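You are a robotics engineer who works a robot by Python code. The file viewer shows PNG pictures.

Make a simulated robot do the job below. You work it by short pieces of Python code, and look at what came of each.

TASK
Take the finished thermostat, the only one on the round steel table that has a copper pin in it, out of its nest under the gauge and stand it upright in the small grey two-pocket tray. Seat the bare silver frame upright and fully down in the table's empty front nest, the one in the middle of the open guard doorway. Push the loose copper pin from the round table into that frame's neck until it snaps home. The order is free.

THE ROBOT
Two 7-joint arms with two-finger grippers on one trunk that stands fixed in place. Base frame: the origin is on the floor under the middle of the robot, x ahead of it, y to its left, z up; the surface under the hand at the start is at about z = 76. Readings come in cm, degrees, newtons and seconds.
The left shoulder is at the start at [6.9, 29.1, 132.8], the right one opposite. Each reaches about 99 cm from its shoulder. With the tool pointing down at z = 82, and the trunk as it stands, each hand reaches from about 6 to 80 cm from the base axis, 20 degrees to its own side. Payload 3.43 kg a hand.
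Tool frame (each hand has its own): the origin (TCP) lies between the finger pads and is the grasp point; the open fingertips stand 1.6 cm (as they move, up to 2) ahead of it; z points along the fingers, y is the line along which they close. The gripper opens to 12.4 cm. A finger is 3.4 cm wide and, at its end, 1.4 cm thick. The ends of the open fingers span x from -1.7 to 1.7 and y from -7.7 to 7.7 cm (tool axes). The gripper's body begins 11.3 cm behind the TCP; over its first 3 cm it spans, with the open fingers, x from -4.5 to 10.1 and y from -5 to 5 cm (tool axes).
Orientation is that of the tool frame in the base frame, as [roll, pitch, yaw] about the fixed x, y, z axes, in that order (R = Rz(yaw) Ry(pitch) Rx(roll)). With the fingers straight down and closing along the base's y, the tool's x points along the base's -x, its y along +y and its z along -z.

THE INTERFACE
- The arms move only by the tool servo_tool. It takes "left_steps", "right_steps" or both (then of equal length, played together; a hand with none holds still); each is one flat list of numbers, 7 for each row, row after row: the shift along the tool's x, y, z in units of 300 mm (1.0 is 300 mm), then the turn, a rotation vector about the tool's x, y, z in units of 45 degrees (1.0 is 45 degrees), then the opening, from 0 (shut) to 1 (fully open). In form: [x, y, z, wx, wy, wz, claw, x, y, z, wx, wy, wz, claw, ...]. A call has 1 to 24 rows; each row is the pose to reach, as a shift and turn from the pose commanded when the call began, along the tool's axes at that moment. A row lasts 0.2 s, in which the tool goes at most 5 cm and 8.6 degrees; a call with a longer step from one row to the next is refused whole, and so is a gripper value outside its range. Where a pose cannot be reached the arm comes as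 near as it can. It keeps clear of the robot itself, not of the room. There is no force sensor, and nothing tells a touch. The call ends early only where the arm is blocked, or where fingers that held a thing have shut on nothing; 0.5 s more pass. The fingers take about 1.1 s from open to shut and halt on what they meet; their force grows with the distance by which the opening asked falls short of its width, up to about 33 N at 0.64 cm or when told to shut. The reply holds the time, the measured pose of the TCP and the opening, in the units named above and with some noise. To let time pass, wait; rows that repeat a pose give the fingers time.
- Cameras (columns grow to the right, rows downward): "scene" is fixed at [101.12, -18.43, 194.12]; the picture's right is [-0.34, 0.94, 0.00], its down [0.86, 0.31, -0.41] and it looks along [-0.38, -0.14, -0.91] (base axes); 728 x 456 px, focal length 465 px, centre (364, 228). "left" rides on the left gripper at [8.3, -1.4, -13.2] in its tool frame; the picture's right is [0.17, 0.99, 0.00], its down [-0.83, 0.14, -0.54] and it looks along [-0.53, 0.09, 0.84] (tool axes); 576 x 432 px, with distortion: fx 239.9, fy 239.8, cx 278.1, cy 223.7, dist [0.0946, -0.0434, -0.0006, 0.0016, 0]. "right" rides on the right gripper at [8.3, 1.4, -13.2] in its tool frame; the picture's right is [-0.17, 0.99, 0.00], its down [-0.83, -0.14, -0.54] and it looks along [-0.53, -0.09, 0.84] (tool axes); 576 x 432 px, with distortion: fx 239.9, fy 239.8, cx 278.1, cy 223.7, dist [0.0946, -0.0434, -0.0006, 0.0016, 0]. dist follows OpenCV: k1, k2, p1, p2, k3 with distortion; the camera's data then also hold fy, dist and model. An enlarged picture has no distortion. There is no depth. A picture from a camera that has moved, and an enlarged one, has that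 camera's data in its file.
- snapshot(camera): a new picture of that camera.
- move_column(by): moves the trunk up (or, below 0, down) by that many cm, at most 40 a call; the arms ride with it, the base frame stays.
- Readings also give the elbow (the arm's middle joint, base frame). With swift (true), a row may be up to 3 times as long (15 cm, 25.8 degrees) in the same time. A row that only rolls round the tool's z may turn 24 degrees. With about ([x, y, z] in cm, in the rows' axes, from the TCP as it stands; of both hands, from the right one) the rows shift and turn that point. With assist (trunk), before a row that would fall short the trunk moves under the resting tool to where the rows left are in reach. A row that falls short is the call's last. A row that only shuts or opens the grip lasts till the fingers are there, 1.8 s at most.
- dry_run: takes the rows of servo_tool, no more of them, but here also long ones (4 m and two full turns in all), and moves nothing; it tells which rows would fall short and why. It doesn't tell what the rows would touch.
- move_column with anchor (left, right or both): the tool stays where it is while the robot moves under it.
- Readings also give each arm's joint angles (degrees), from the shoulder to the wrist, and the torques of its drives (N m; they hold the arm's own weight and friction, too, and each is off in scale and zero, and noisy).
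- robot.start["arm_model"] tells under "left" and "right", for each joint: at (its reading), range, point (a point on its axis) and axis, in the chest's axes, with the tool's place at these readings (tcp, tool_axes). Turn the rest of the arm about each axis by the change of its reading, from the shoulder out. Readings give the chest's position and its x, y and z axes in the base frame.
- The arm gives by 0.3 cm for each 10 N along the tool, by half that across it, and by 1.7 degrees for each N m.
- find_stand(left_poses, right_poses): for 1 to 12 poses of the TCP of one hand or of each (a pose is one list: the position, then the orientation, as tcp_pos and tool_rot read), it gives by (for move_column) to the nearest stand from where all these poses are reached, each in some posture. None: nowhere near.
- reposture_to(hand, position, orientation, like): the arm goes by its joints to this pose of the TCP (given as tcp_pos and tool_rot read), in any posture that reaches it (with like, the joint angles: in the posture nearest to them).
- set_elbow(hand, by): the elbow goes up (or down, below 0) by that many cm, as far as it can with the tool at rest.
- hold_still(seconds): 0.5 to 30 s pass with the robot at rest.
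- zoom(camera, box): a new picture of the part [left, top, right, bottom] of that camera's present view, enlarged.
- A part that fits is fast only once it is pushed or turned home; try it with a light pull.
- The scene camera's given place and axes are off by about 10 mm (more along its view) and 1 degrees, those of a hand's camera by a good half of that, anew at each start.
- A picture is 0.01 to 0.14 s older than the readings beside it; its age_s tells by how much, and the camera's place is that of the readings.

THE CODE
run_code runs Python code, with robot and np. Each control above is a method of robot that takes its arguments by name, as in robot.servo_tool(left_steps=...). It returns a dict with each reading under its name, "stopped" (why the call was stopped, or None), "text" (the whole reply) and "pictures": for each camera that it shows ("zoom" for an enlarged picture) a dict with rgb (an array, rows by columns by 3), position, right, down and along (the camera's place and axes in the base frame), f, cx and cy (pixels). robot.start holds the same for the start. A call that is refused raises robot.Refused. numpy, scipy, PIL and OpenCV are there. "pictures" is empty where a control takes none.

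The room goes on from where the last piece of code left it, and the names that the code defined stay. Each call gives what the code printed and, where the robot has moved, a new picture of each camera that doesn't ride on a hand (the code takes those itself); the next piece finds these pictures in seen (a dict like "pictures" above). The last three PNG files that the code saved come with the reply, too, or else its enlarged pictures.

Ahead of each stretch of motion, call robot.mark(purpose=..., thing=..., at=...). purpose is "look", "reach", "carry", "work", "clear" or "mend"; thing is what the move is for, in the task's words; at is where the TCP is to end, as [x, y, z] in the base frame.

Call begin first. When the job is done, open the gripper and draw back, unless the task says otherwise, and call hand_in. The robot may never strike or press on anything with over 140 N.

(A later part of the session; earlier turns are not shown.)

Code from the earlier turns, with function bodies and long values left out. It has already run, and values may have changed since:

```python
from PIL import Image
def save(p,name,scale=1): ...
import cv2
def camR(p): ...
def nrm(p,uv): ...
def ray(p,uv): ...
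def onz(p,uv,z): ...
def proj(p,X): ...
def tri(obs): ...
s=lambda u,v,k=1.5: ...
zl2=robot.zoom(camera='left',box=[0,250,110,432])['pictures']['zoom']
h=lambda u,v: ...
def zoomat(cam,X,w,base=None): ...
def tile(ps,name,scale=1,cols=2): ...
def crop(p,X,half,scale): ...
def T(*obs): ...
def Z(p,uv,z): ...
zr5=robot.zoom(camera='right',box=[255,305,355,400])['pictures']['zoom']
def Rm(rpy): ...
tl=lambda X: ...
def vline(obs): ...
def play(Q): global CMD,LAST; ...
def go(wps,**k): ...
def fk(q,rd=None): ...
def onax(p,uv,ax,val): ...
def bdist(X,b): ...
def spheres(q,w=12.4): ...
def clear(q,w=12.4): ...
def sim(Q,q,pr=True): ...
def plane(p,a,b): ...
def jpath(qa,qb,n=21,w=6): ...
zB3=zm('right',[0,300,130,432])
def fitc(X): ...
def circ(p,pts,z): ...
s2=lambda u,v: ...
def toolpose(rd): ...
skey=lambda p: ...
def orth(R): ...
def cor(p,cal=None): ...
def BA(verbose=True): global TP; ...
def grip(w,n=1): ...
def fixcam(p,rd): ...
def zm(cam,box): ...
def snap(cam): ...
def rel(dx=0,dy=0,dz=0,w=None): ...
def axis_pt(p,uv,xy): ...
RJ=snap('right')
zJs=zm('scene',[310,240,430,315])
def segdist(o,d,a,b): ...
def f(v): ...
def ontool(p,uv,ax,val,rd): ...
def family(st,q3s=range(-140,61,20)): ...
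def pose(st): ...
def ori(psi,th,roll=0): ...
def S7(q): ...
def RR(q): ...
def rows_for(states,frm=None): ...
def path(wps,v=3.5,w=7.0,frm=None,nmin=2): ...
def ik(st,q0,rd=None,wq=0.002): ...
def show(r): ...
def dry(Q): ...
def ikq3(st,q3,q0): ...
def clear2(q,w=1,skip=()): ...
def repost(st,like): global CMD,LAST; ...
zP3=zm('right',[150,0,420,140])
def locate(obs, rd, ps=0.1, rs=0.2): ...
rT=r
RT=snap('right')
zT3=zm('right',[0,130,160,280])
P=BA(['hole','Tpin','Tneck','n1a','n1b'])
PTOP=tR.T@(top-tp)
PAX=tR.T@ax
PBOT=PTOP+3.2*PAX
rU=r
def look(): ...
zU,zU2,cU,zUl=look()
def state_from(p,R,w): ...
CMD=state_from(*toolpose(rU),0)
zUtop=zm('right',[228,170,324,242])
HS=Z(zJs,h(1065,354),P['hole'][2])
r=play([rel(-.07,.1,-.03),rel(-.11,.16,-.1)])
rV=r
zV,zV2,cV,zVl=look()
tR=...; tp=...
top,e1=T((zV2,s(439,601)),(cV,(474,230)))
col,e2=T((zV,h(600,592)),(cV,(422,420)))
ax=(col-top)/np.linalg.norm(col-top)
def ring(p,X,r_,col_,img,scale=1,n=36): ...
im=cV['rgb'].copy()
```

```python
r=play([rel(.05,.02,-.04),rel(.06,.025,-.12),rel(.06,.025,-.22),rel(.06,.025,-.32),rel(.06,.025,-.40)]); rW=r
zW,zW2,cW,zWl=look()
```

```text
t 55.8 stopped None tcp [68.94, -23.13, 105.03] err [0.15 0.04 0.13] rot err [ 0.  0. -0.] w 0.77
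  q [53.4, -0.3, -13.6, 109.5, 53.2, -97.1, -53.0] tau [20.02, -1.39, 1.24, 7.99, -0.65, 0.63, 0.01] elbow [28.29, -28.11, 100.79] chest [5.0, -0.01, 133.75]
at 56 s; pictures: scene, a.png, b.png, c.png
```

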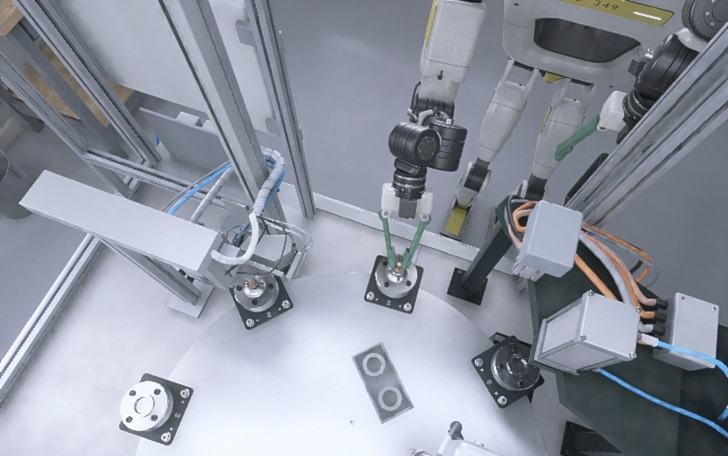

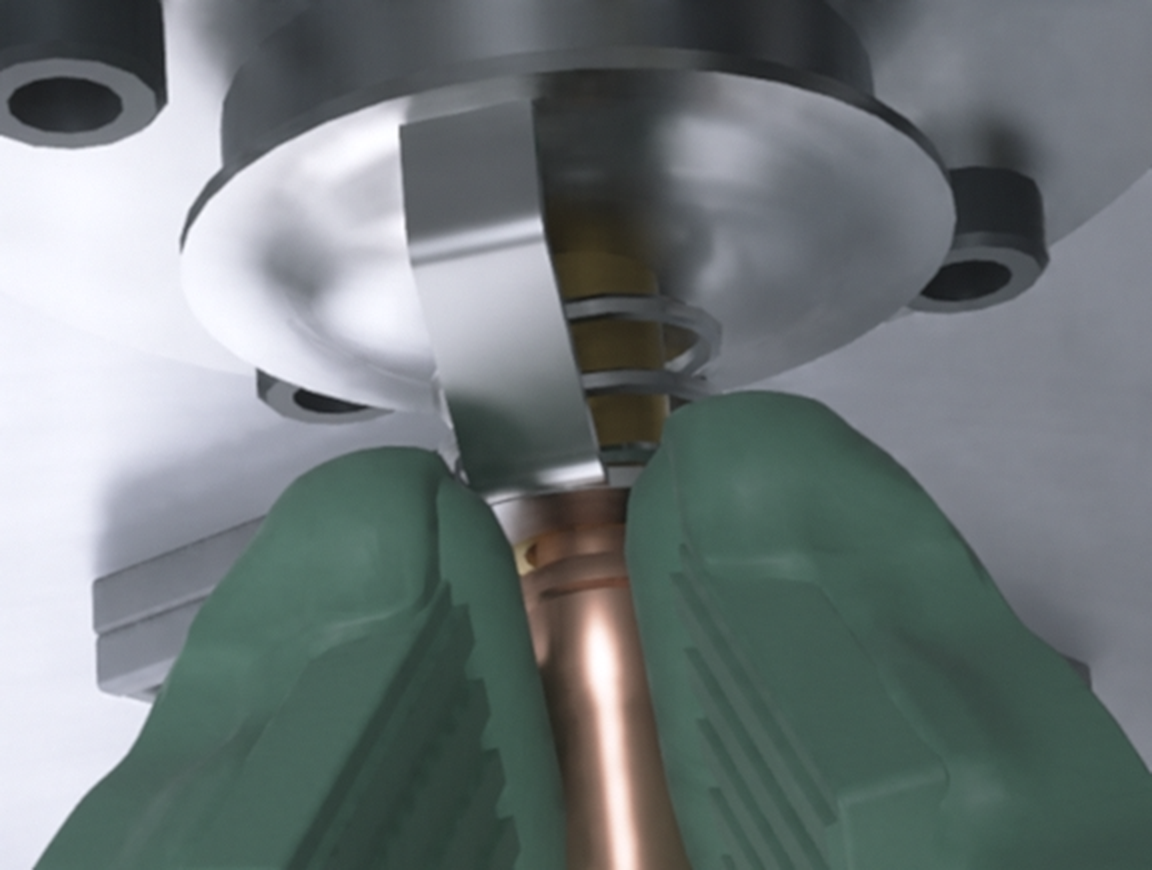

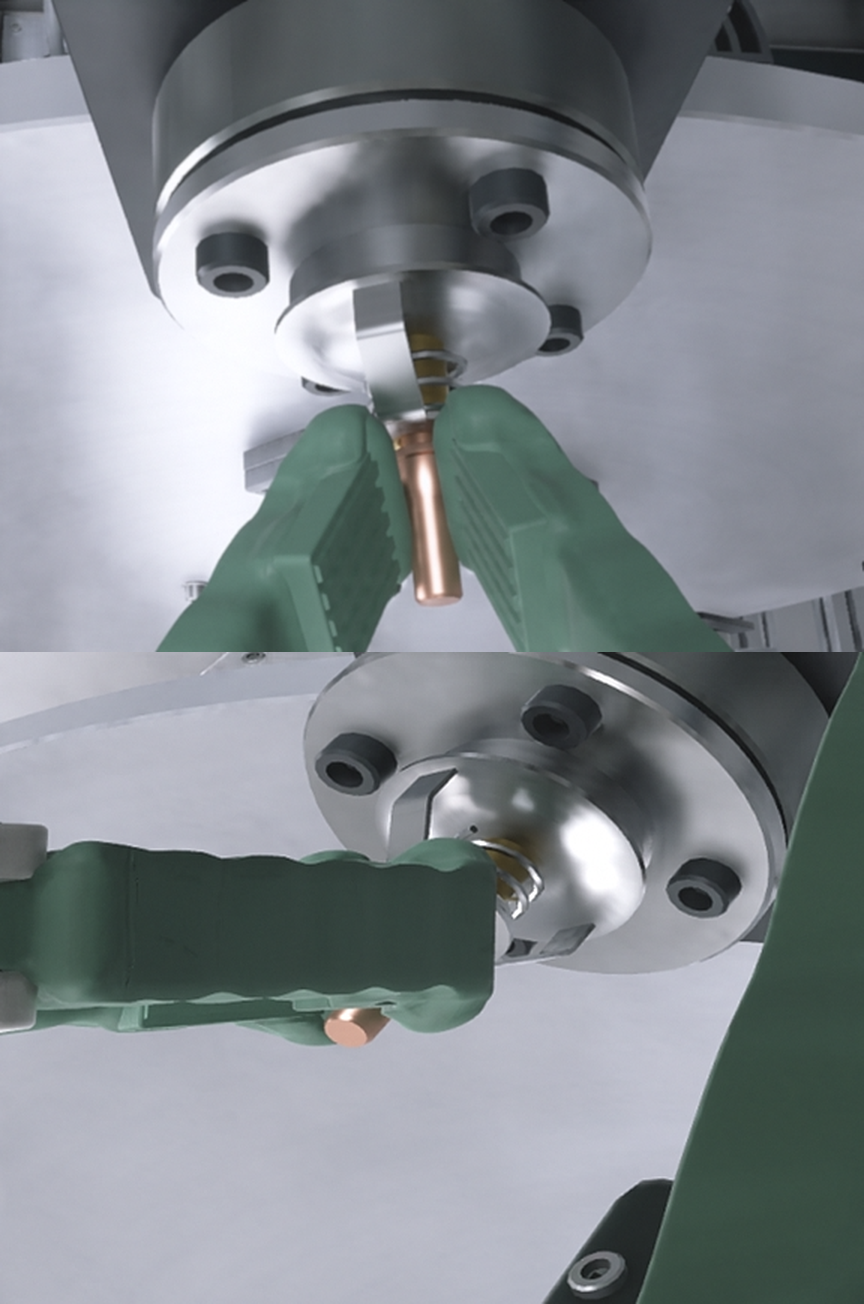

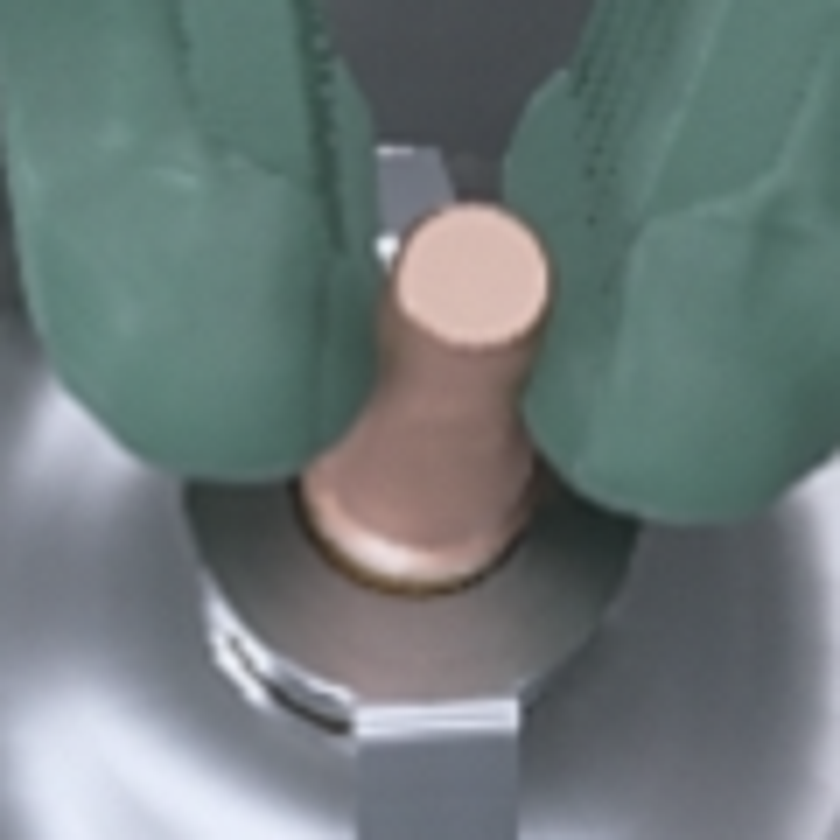

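```python
def pintop(c,uv,l,uvl):
    X,e=T((c,uv),(l,uvl)); print('pin top',X,e,'above neck',X[2]-P['hole'][2]); return X
pintop(cV,(474,230),zVl,s2(327,1041)); pintop(cW,(473,275),zWl,s2(347,1028))
r=play([rel(-.02,-.01,-.12),rel(-.03,-.01,-.25),rel(-.03,-.01,-.38),rel(-.03,-.01,-.5)]); rX=r
zX,zX2,cX,zXl=look()
```

```text
pin top [ 69.91 -22.72 106.29] [0. 0.] above neck 3.2543060383939775
pin top [ 69.99 -22.66 105.89] [0. 0.] above neck 2.8498639069184577
t 56.8 stopped None tcp [68.63, -23.06, 104.81] err [-0.13  0.12  0.41] rot err [ 0.09 -0.29 -0.1 ] w 0.77
  q [53.0, -0.7, -13.2, 109.7, 53.2, -96.7, -53.4] tau [15.81, -1.33, 0.79, 5.97, -0.51, 0.03, -0.09] elbow [27.72, -28.04, 100.2] chest [4.83, -0.02, 133.64]
at 57 s; pictures: scene, a.png, b.png, c.png
```

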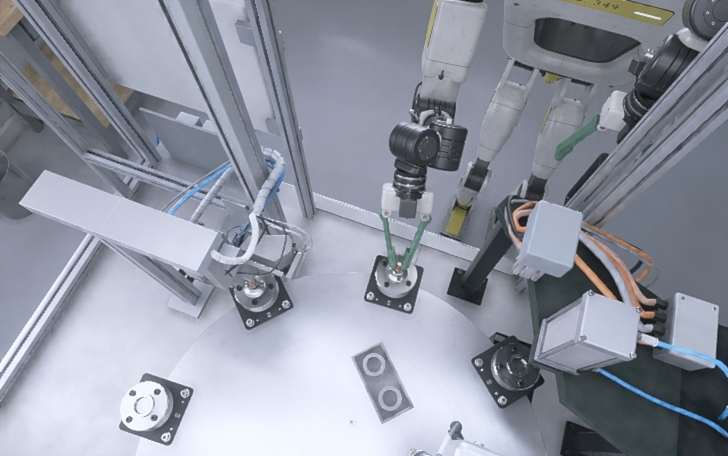

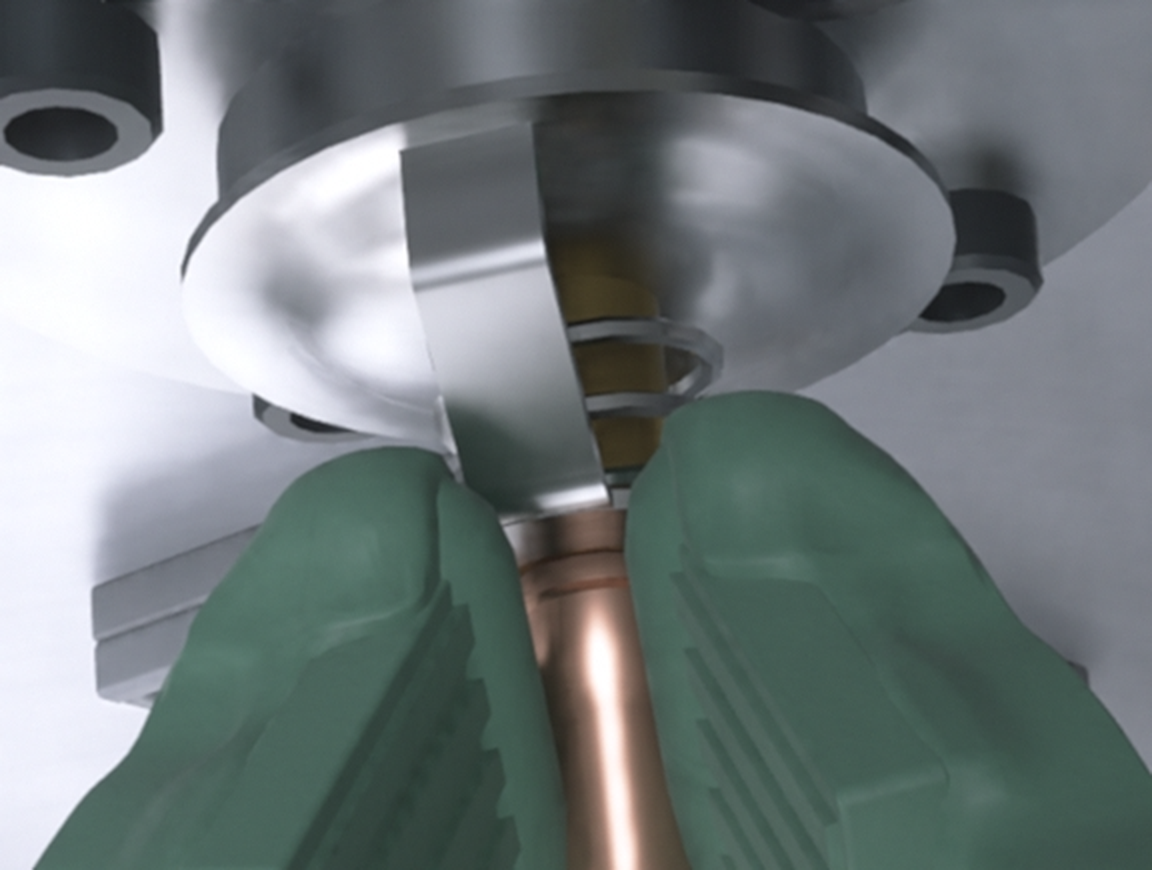

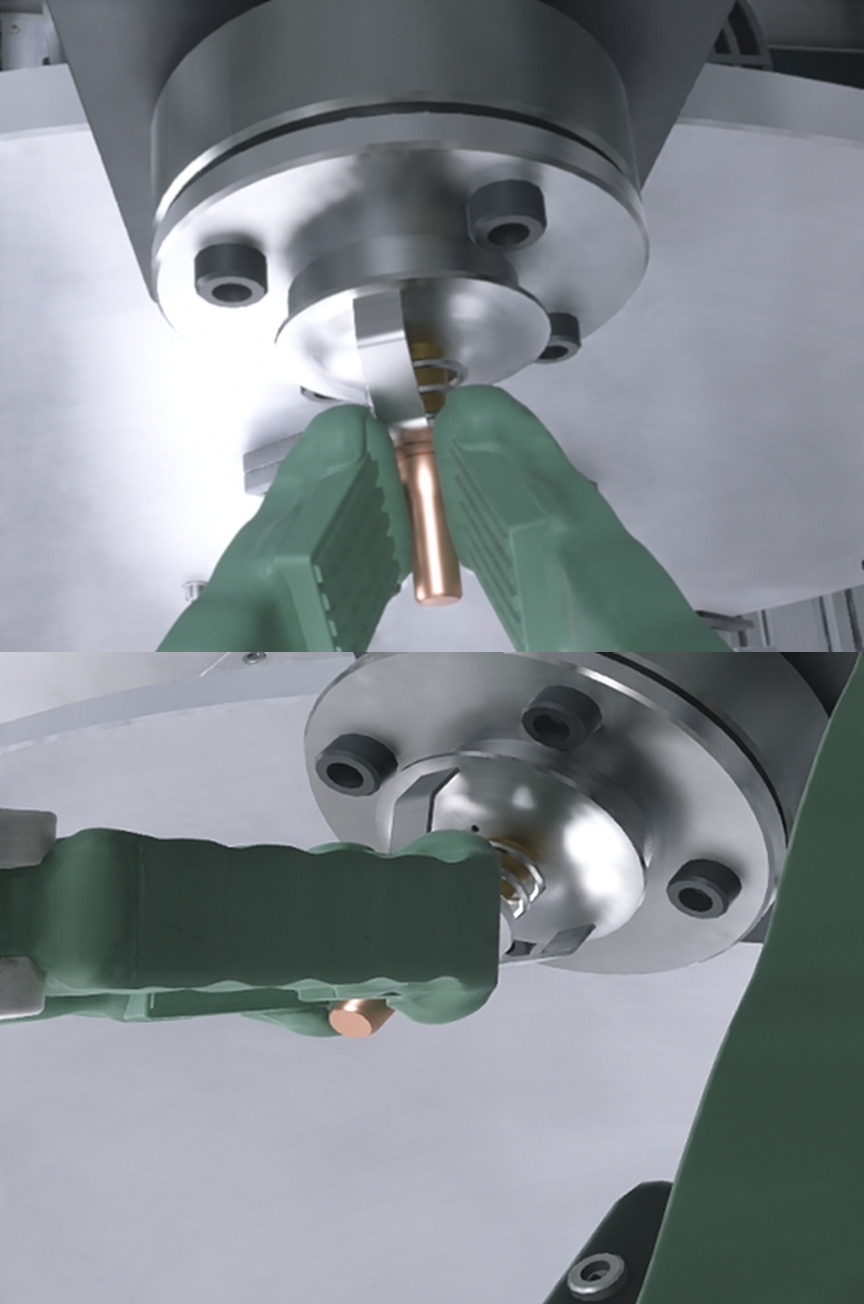

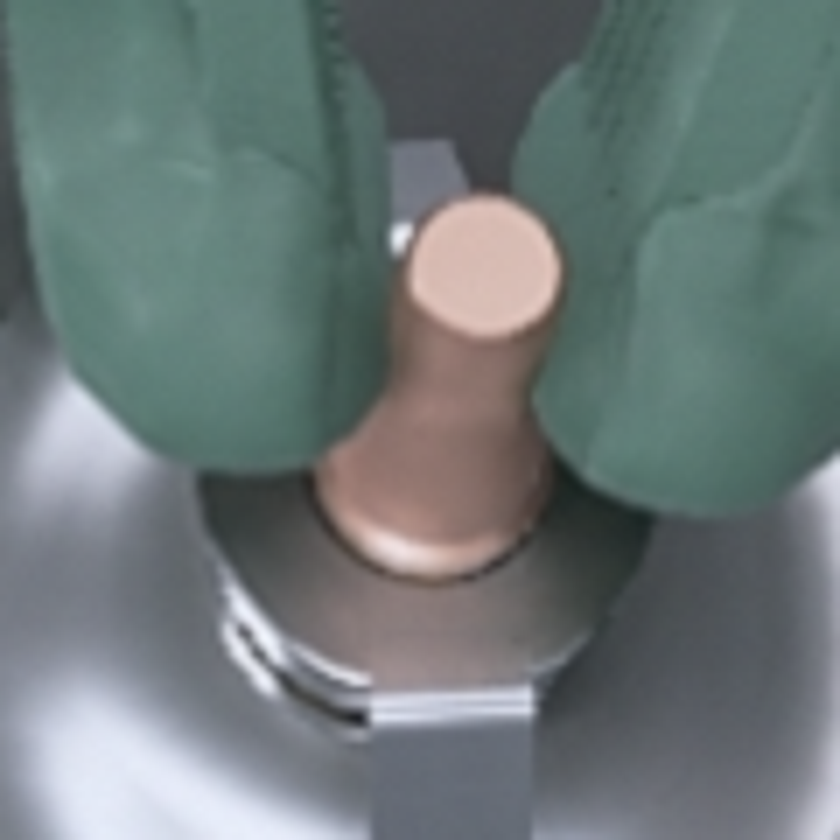

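```python
pintop(cX,(486,266),zXl,s2(351,1021))
tp,tR=locate([(zX2,s(231,293),'n1a'),(zX2,s(510,235),'n1b'),(zX,h(959,302),'n1c')],rX,ps=0.2)
print(T((zX2,s(439,601)),(cX,(486,266))),'finished',P['Tpin'],P['n2s1'][2],P['n1a'][2])
def force(rd,ref):
    p,R,pts,axs=fk(np.array(rd['right_joint angles']),rd); J=np.cross(axs,p-pts)/100
    return np.linalg.lstsq(J,-(np.array(rd['right_joint torques'])-np.array(ref['right_joint torques'])),rcond=None)[0]
print('force',force(rX,rW))
z_=zm('right',[228,165,324,237]); a_=crop(z_,P['hole']+[0,0,.2],60,6); b_=crop(zT3,P['Tneck']+[0,0,.2],55,6.5); tile([a_,b_],'a.png')
```

```text
pin top [ 69.84 -22.67 105.75] [0.05 0.05] above neck 2.7132303827841184
located [ 68.72 -23.03 104.77] reading [68.63, -23.06, 104.81] cmd [ 68.76 -23.18 104.4 ] rot [ 0.02 -0.36  0.03] res 0.7
(array([ 69.89, -22.64, 105.8 ]), array([0.02, 0.02])) finished [ 83.89 -50.18 105.77] 100.5753892097168 100.57808950469645
force [ 2.1  -0.3   5.59]
at 57 s; pictures: a.png
```

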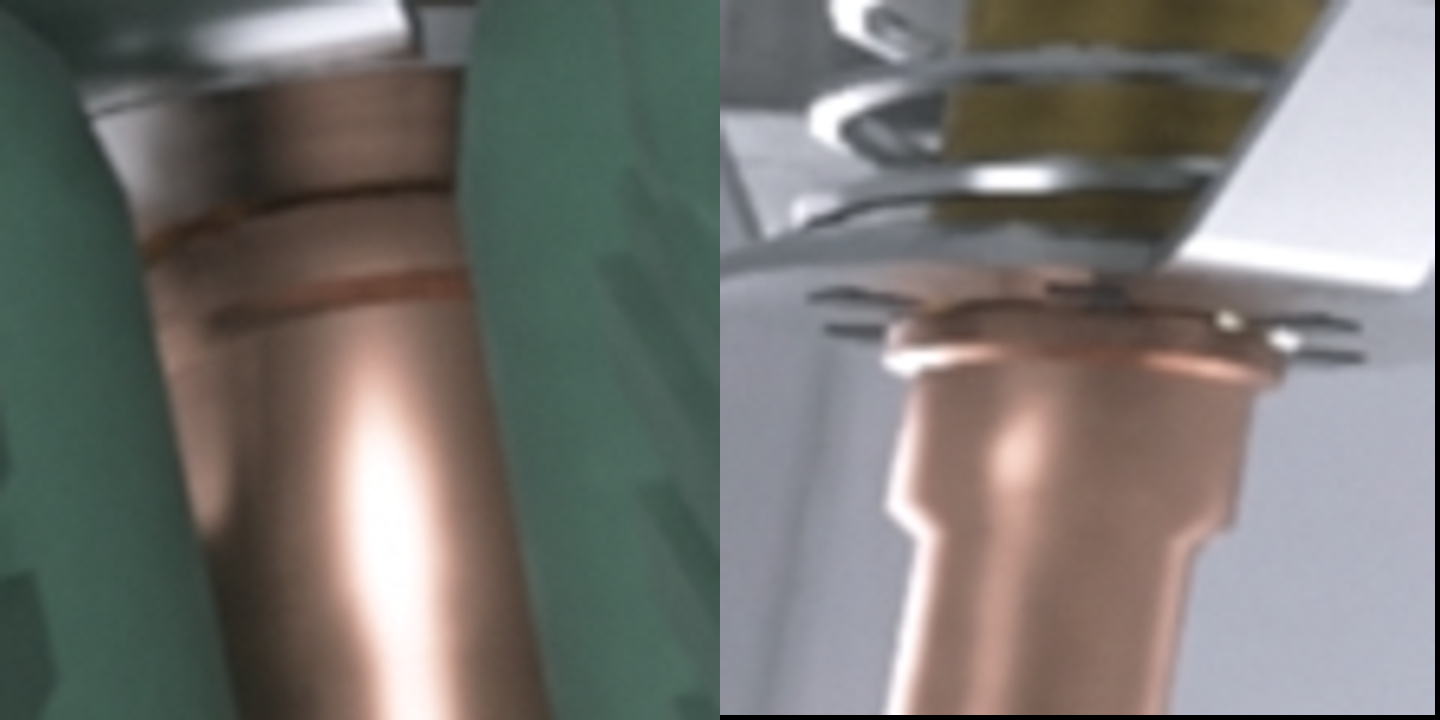

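```python
def about(dth,dx,dy,dz):
    q=CMD.copy(); b=q[:3]+RR(q)@(PTOP+2.75*PAX); q[4]+=dth; q[:3]=b+[dx,dy,dz]-RR(q)@(PTOP+2.75*PAX); return q
r=play([about(.6,.07,-.01,-.12),about(1.3,.13,-.02,-.3),about(2,.18,-.03,-.5),about(2.5,.22,-.04,-.7)]); rY=r
print('force',force(rY,rW))
zY,zY2,cY,zYl=look()
```

```text
t 57.8 stopped None tcp [68.79, -23.04, 104.85] err [-0.26  0.16  1.09] rot err [ 0.43 -0.7   0.03] w 0.77
  q [54.4, 0.6, -14.3, 108.0, 52.8, -98.7, -51.4] tau [10.02, -0.16, -0.03, 0.01, -0.33, -1.13, 0.06] elbow [28.49, -28.65, 101.22] chest [4.9, -0.02, 133.69]
force [-5.07 -0.75 18.85]
at 58 s; pictures: scene, a.png, b.png, c.png
```

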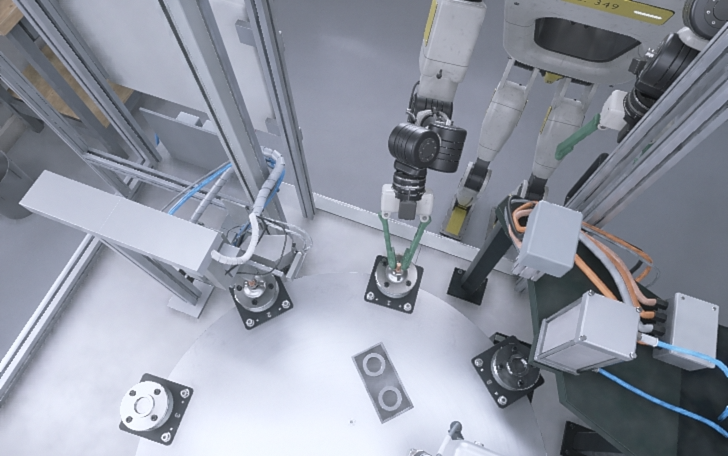

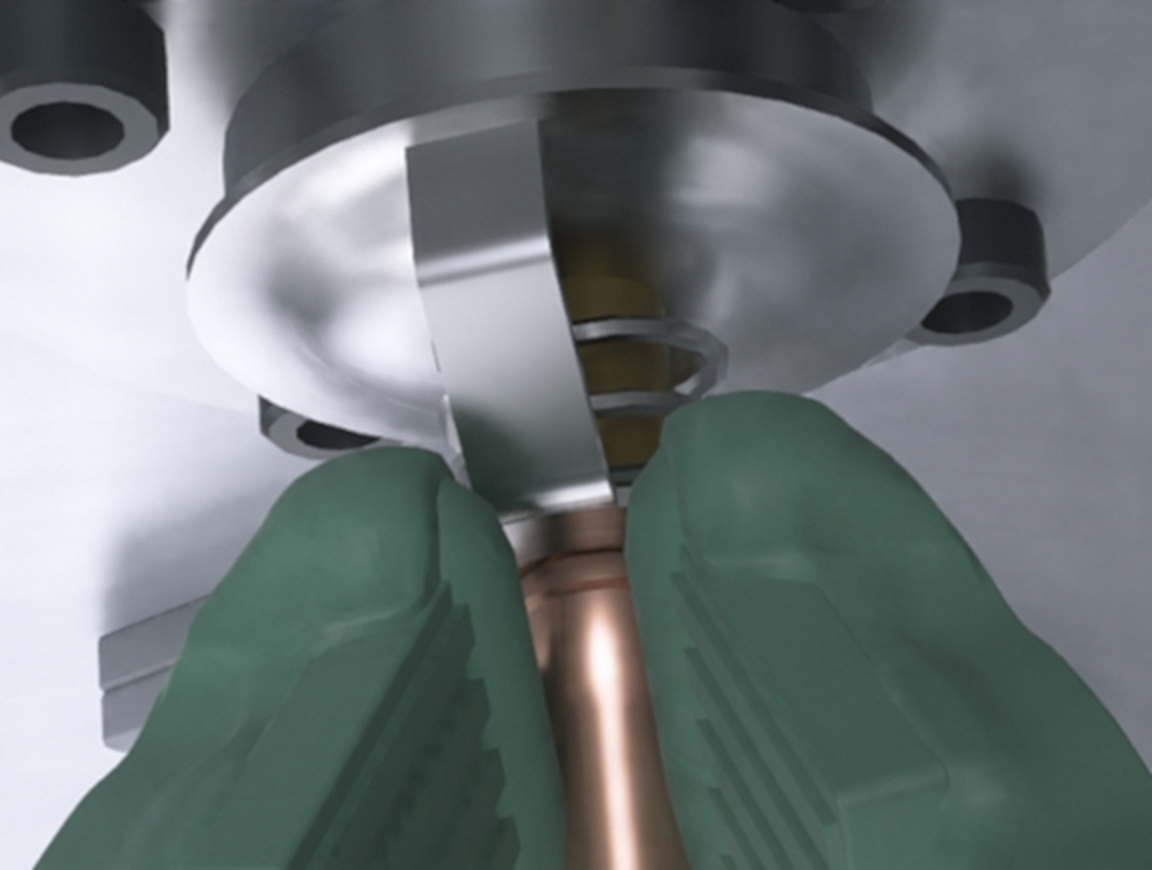

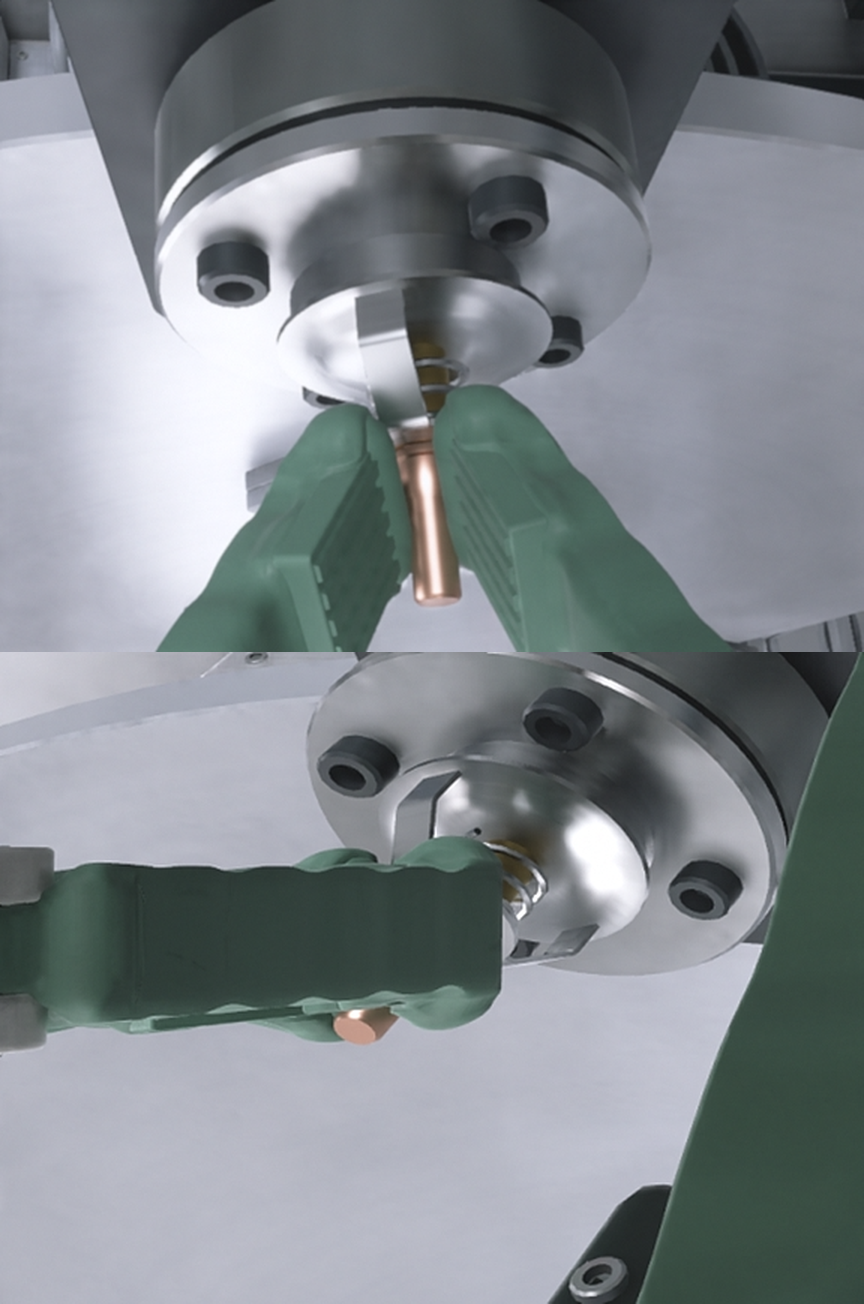

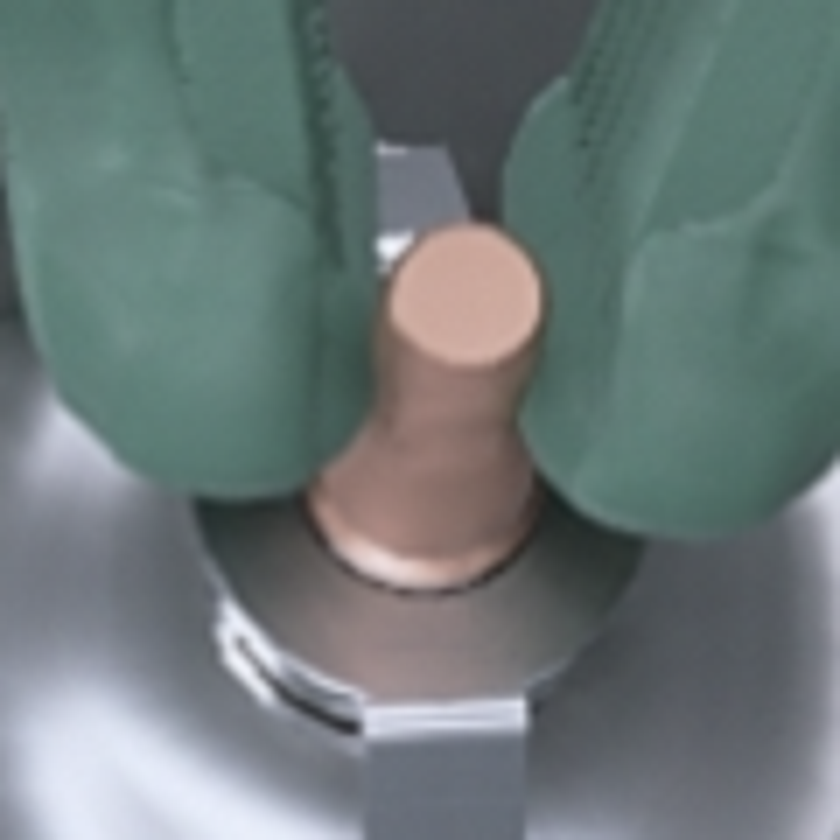

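```python
def to(x,y,z,w=None):
    q=CMD.copy(); q[:3]=[x,y,z]
    if w is not None: q[5]=w
    return q
print(CMD)
r=play([to(68.98,-23.19,104.1),to(68.9,-23.17,104.5),to(68.85,-23.16,104.8),to(68.85,-23.16,105.08)]); rZ=r
print('force',force(rZ,rW))
zZ,zZ2,cZ,zZl=look()
```

```text
[ 69.05 -23.2  103.76  13.7   49.43   0.    -3.  ]
t 58.9 stopped None tcp [68.98, -22.98, 105.19] err [0.13 0.18 0.11] rot err [0.19 0.07 0.03] w 0.77
  q [55.2, 2.1, -15.8, 108.1, 52.4, -100.3, -49.3] tau [21.11, -1.42, 1.93, 8.31, -0.6, 0.6, -0.07] elbow [29.02, -29.62, 101.27] chest [5.04, -0.09, 133.68]
force [-0.54  0.45 -1.34]
at 59 s; pictures: scene, a.png, b.png, c.png
```

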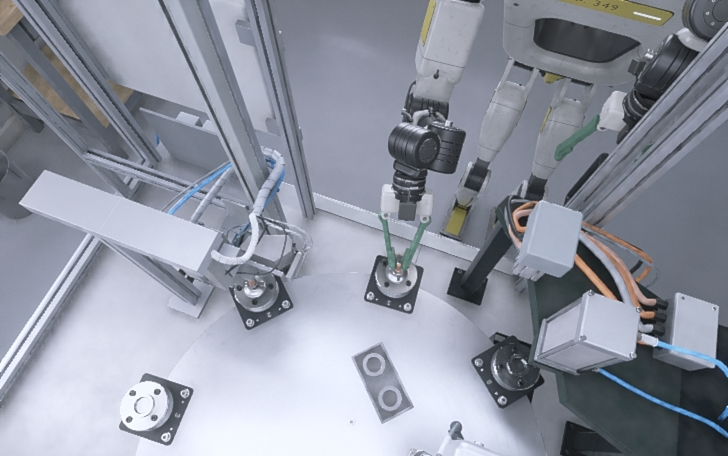

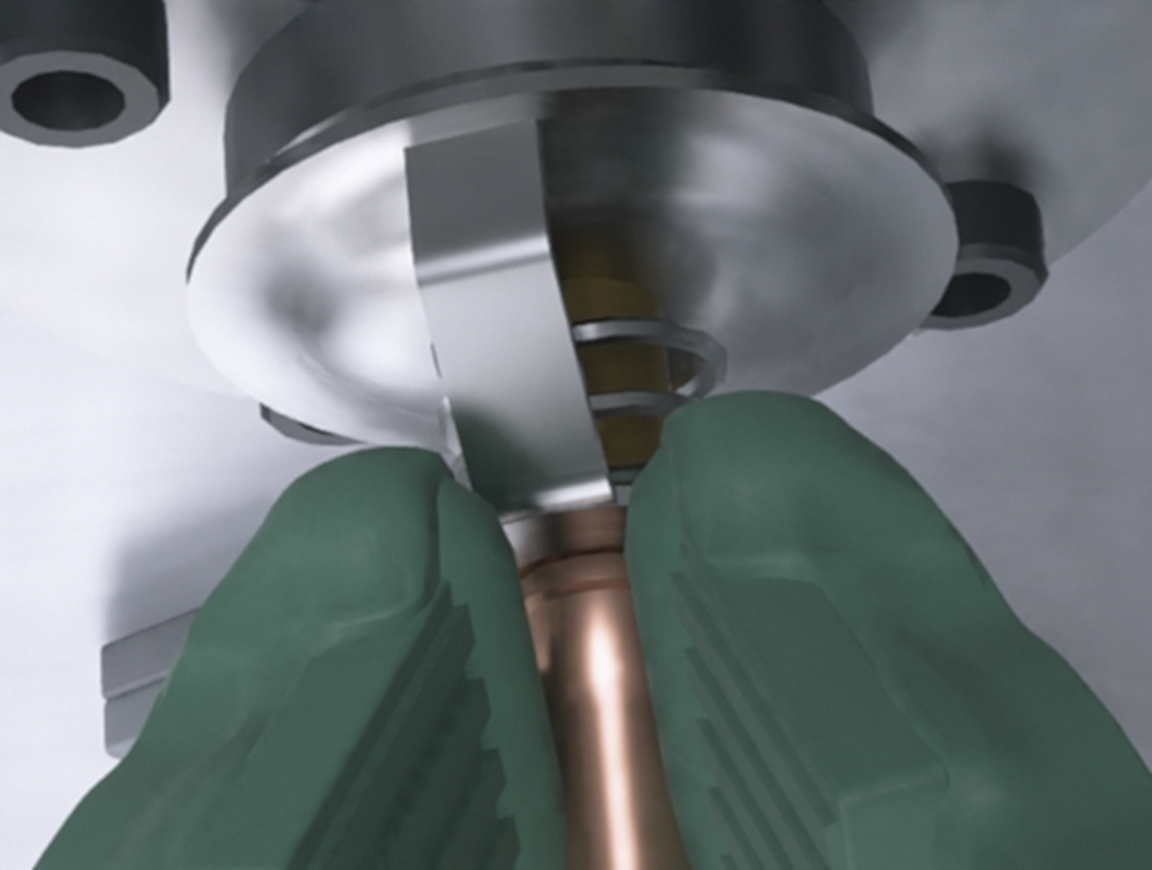

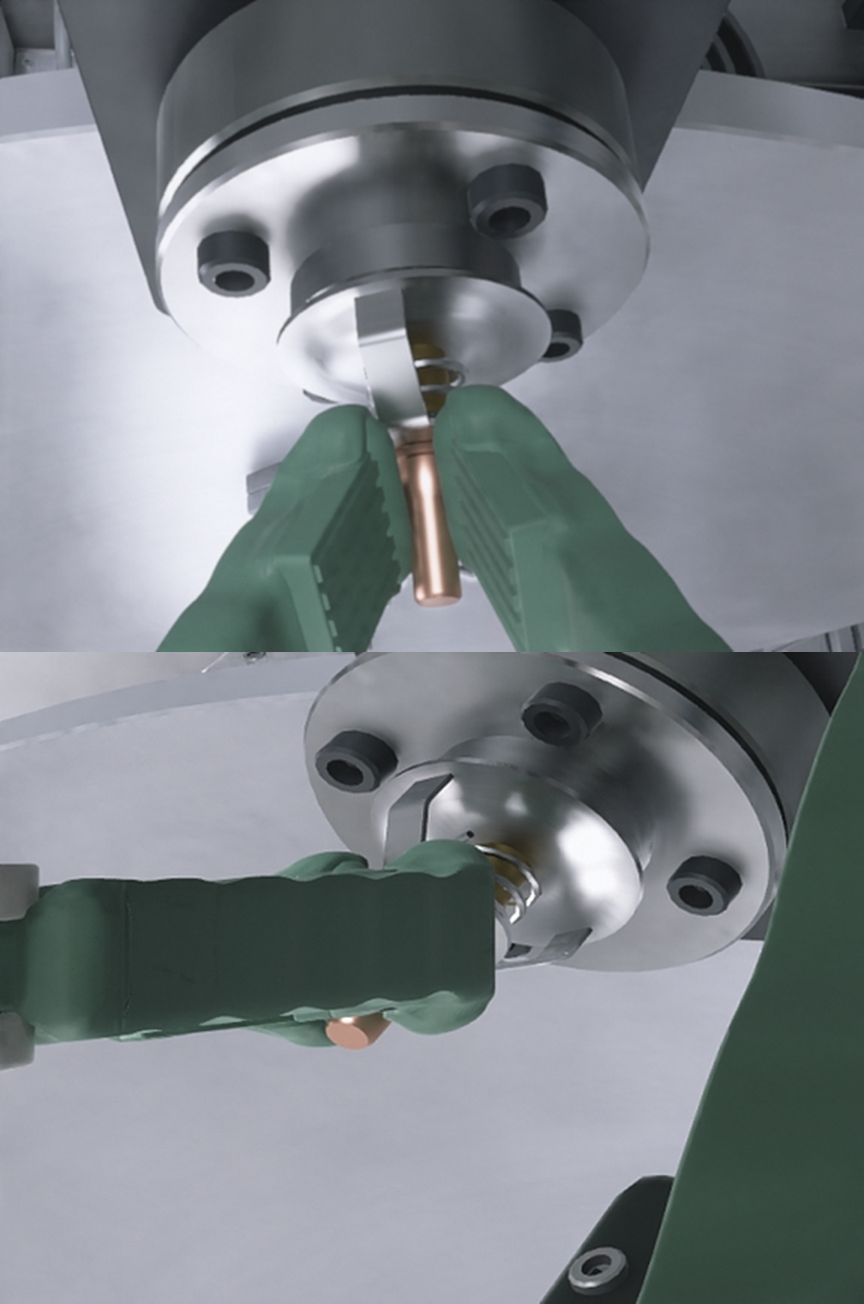

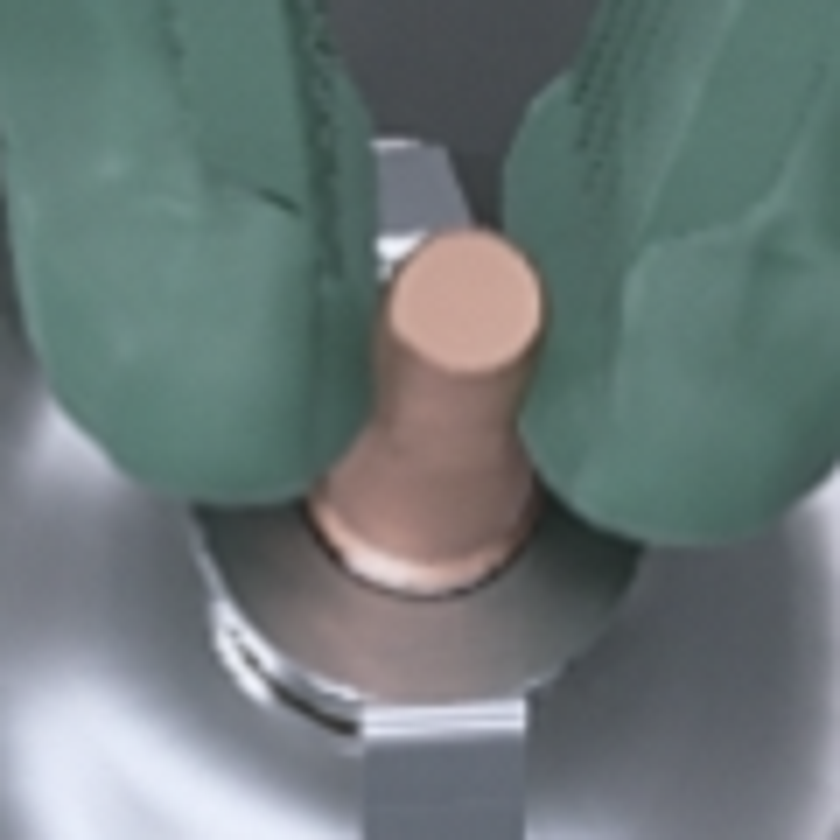

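```python
r=play([to(68.85,-23.16,104.85),to(68.86,-23.17,104.6)]); r1=r; print('force',force(r1,rW))
z1=zm('right',[228,155,324,227])
robot.mark(purpose='clear',thing='loose copper pin',at=[66.8,-23.7,107.5])
r=play([to(68.86,-23.17,104.6,3.8)]); r2=r
z2,z22,c2,z2l=look(); tile([z1,z2],'a.png',1.5,1)
print('hex',T((zB3,s(163,133)),(zr5,h(655,315))),T((zB3,s(225,150)),(zr5,h(712,323))),'fit',T((zB3,s(290,178)),(zr5,h(795,345))),'tube',T((zB3,s(318,162)),(zr5,h(822,300))))
print('low corner2',T((RT,h(92,632)),(zr5,h(508,170))))
print('col',vline([(zP3,s2(650,950)),(RJ,h(130,230))]),vline([(zP3,s2(650,950)),(zl2,h(80,63))]))
```

```text
t 59.6 stopped None tcp [68.88, -23.1, 104.88] err [0.02 0.07 0.28] rot err [ 0.35 -0.2  -0.01] w 0.77
  q [54.8, 1.4, -14.9, 108.1, 52.4, -99.5, -50.2] tau [17.71, -1.03, 0.76, 6.22, -0.56, -0.04, 0.11] elbow [28.97, -29.19, 101.51] chest [5.0, -0.01, 133.69]
force [-0.32 -0.16  4.12]
t 60.5 stopped None tcp [68.8, -23.03, 104.62] err [-0.06  0.14  0.02] rot err [ 0.06  0.23 -0.14] w 3.78
  q [54.9, 1.5, -15.2, 107.6, 52.4, -99.6, -49.9] tau [20.82, -0.67, 1.43, 7.63, -0.57, 0.55, 0.04] elbow [28.92, -29.36, 101.33] chest [5.04, -0.03, 133.68]
hex (array([ 77.64, -41.89, 116.98]), array([0.02, 0.02])) (array([ 78.13, -40.7 , 117.01]), array([0.04, 0.04])) fit (array([ 78.51, -39.13, 117.4 ]), array([0.03, 0.03])) tube (array([ 77.02, -38.53, 117.38]), array([0.07, 0.07]))
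low corner2 (array([ 82.12, -45.09, 109.98]), array([0.07, 0.07]))
col [ 71.96 -49.97] [ 72.33 -47.27]
at 60 s; pictures: scene, b.png, c.png, a.png
```

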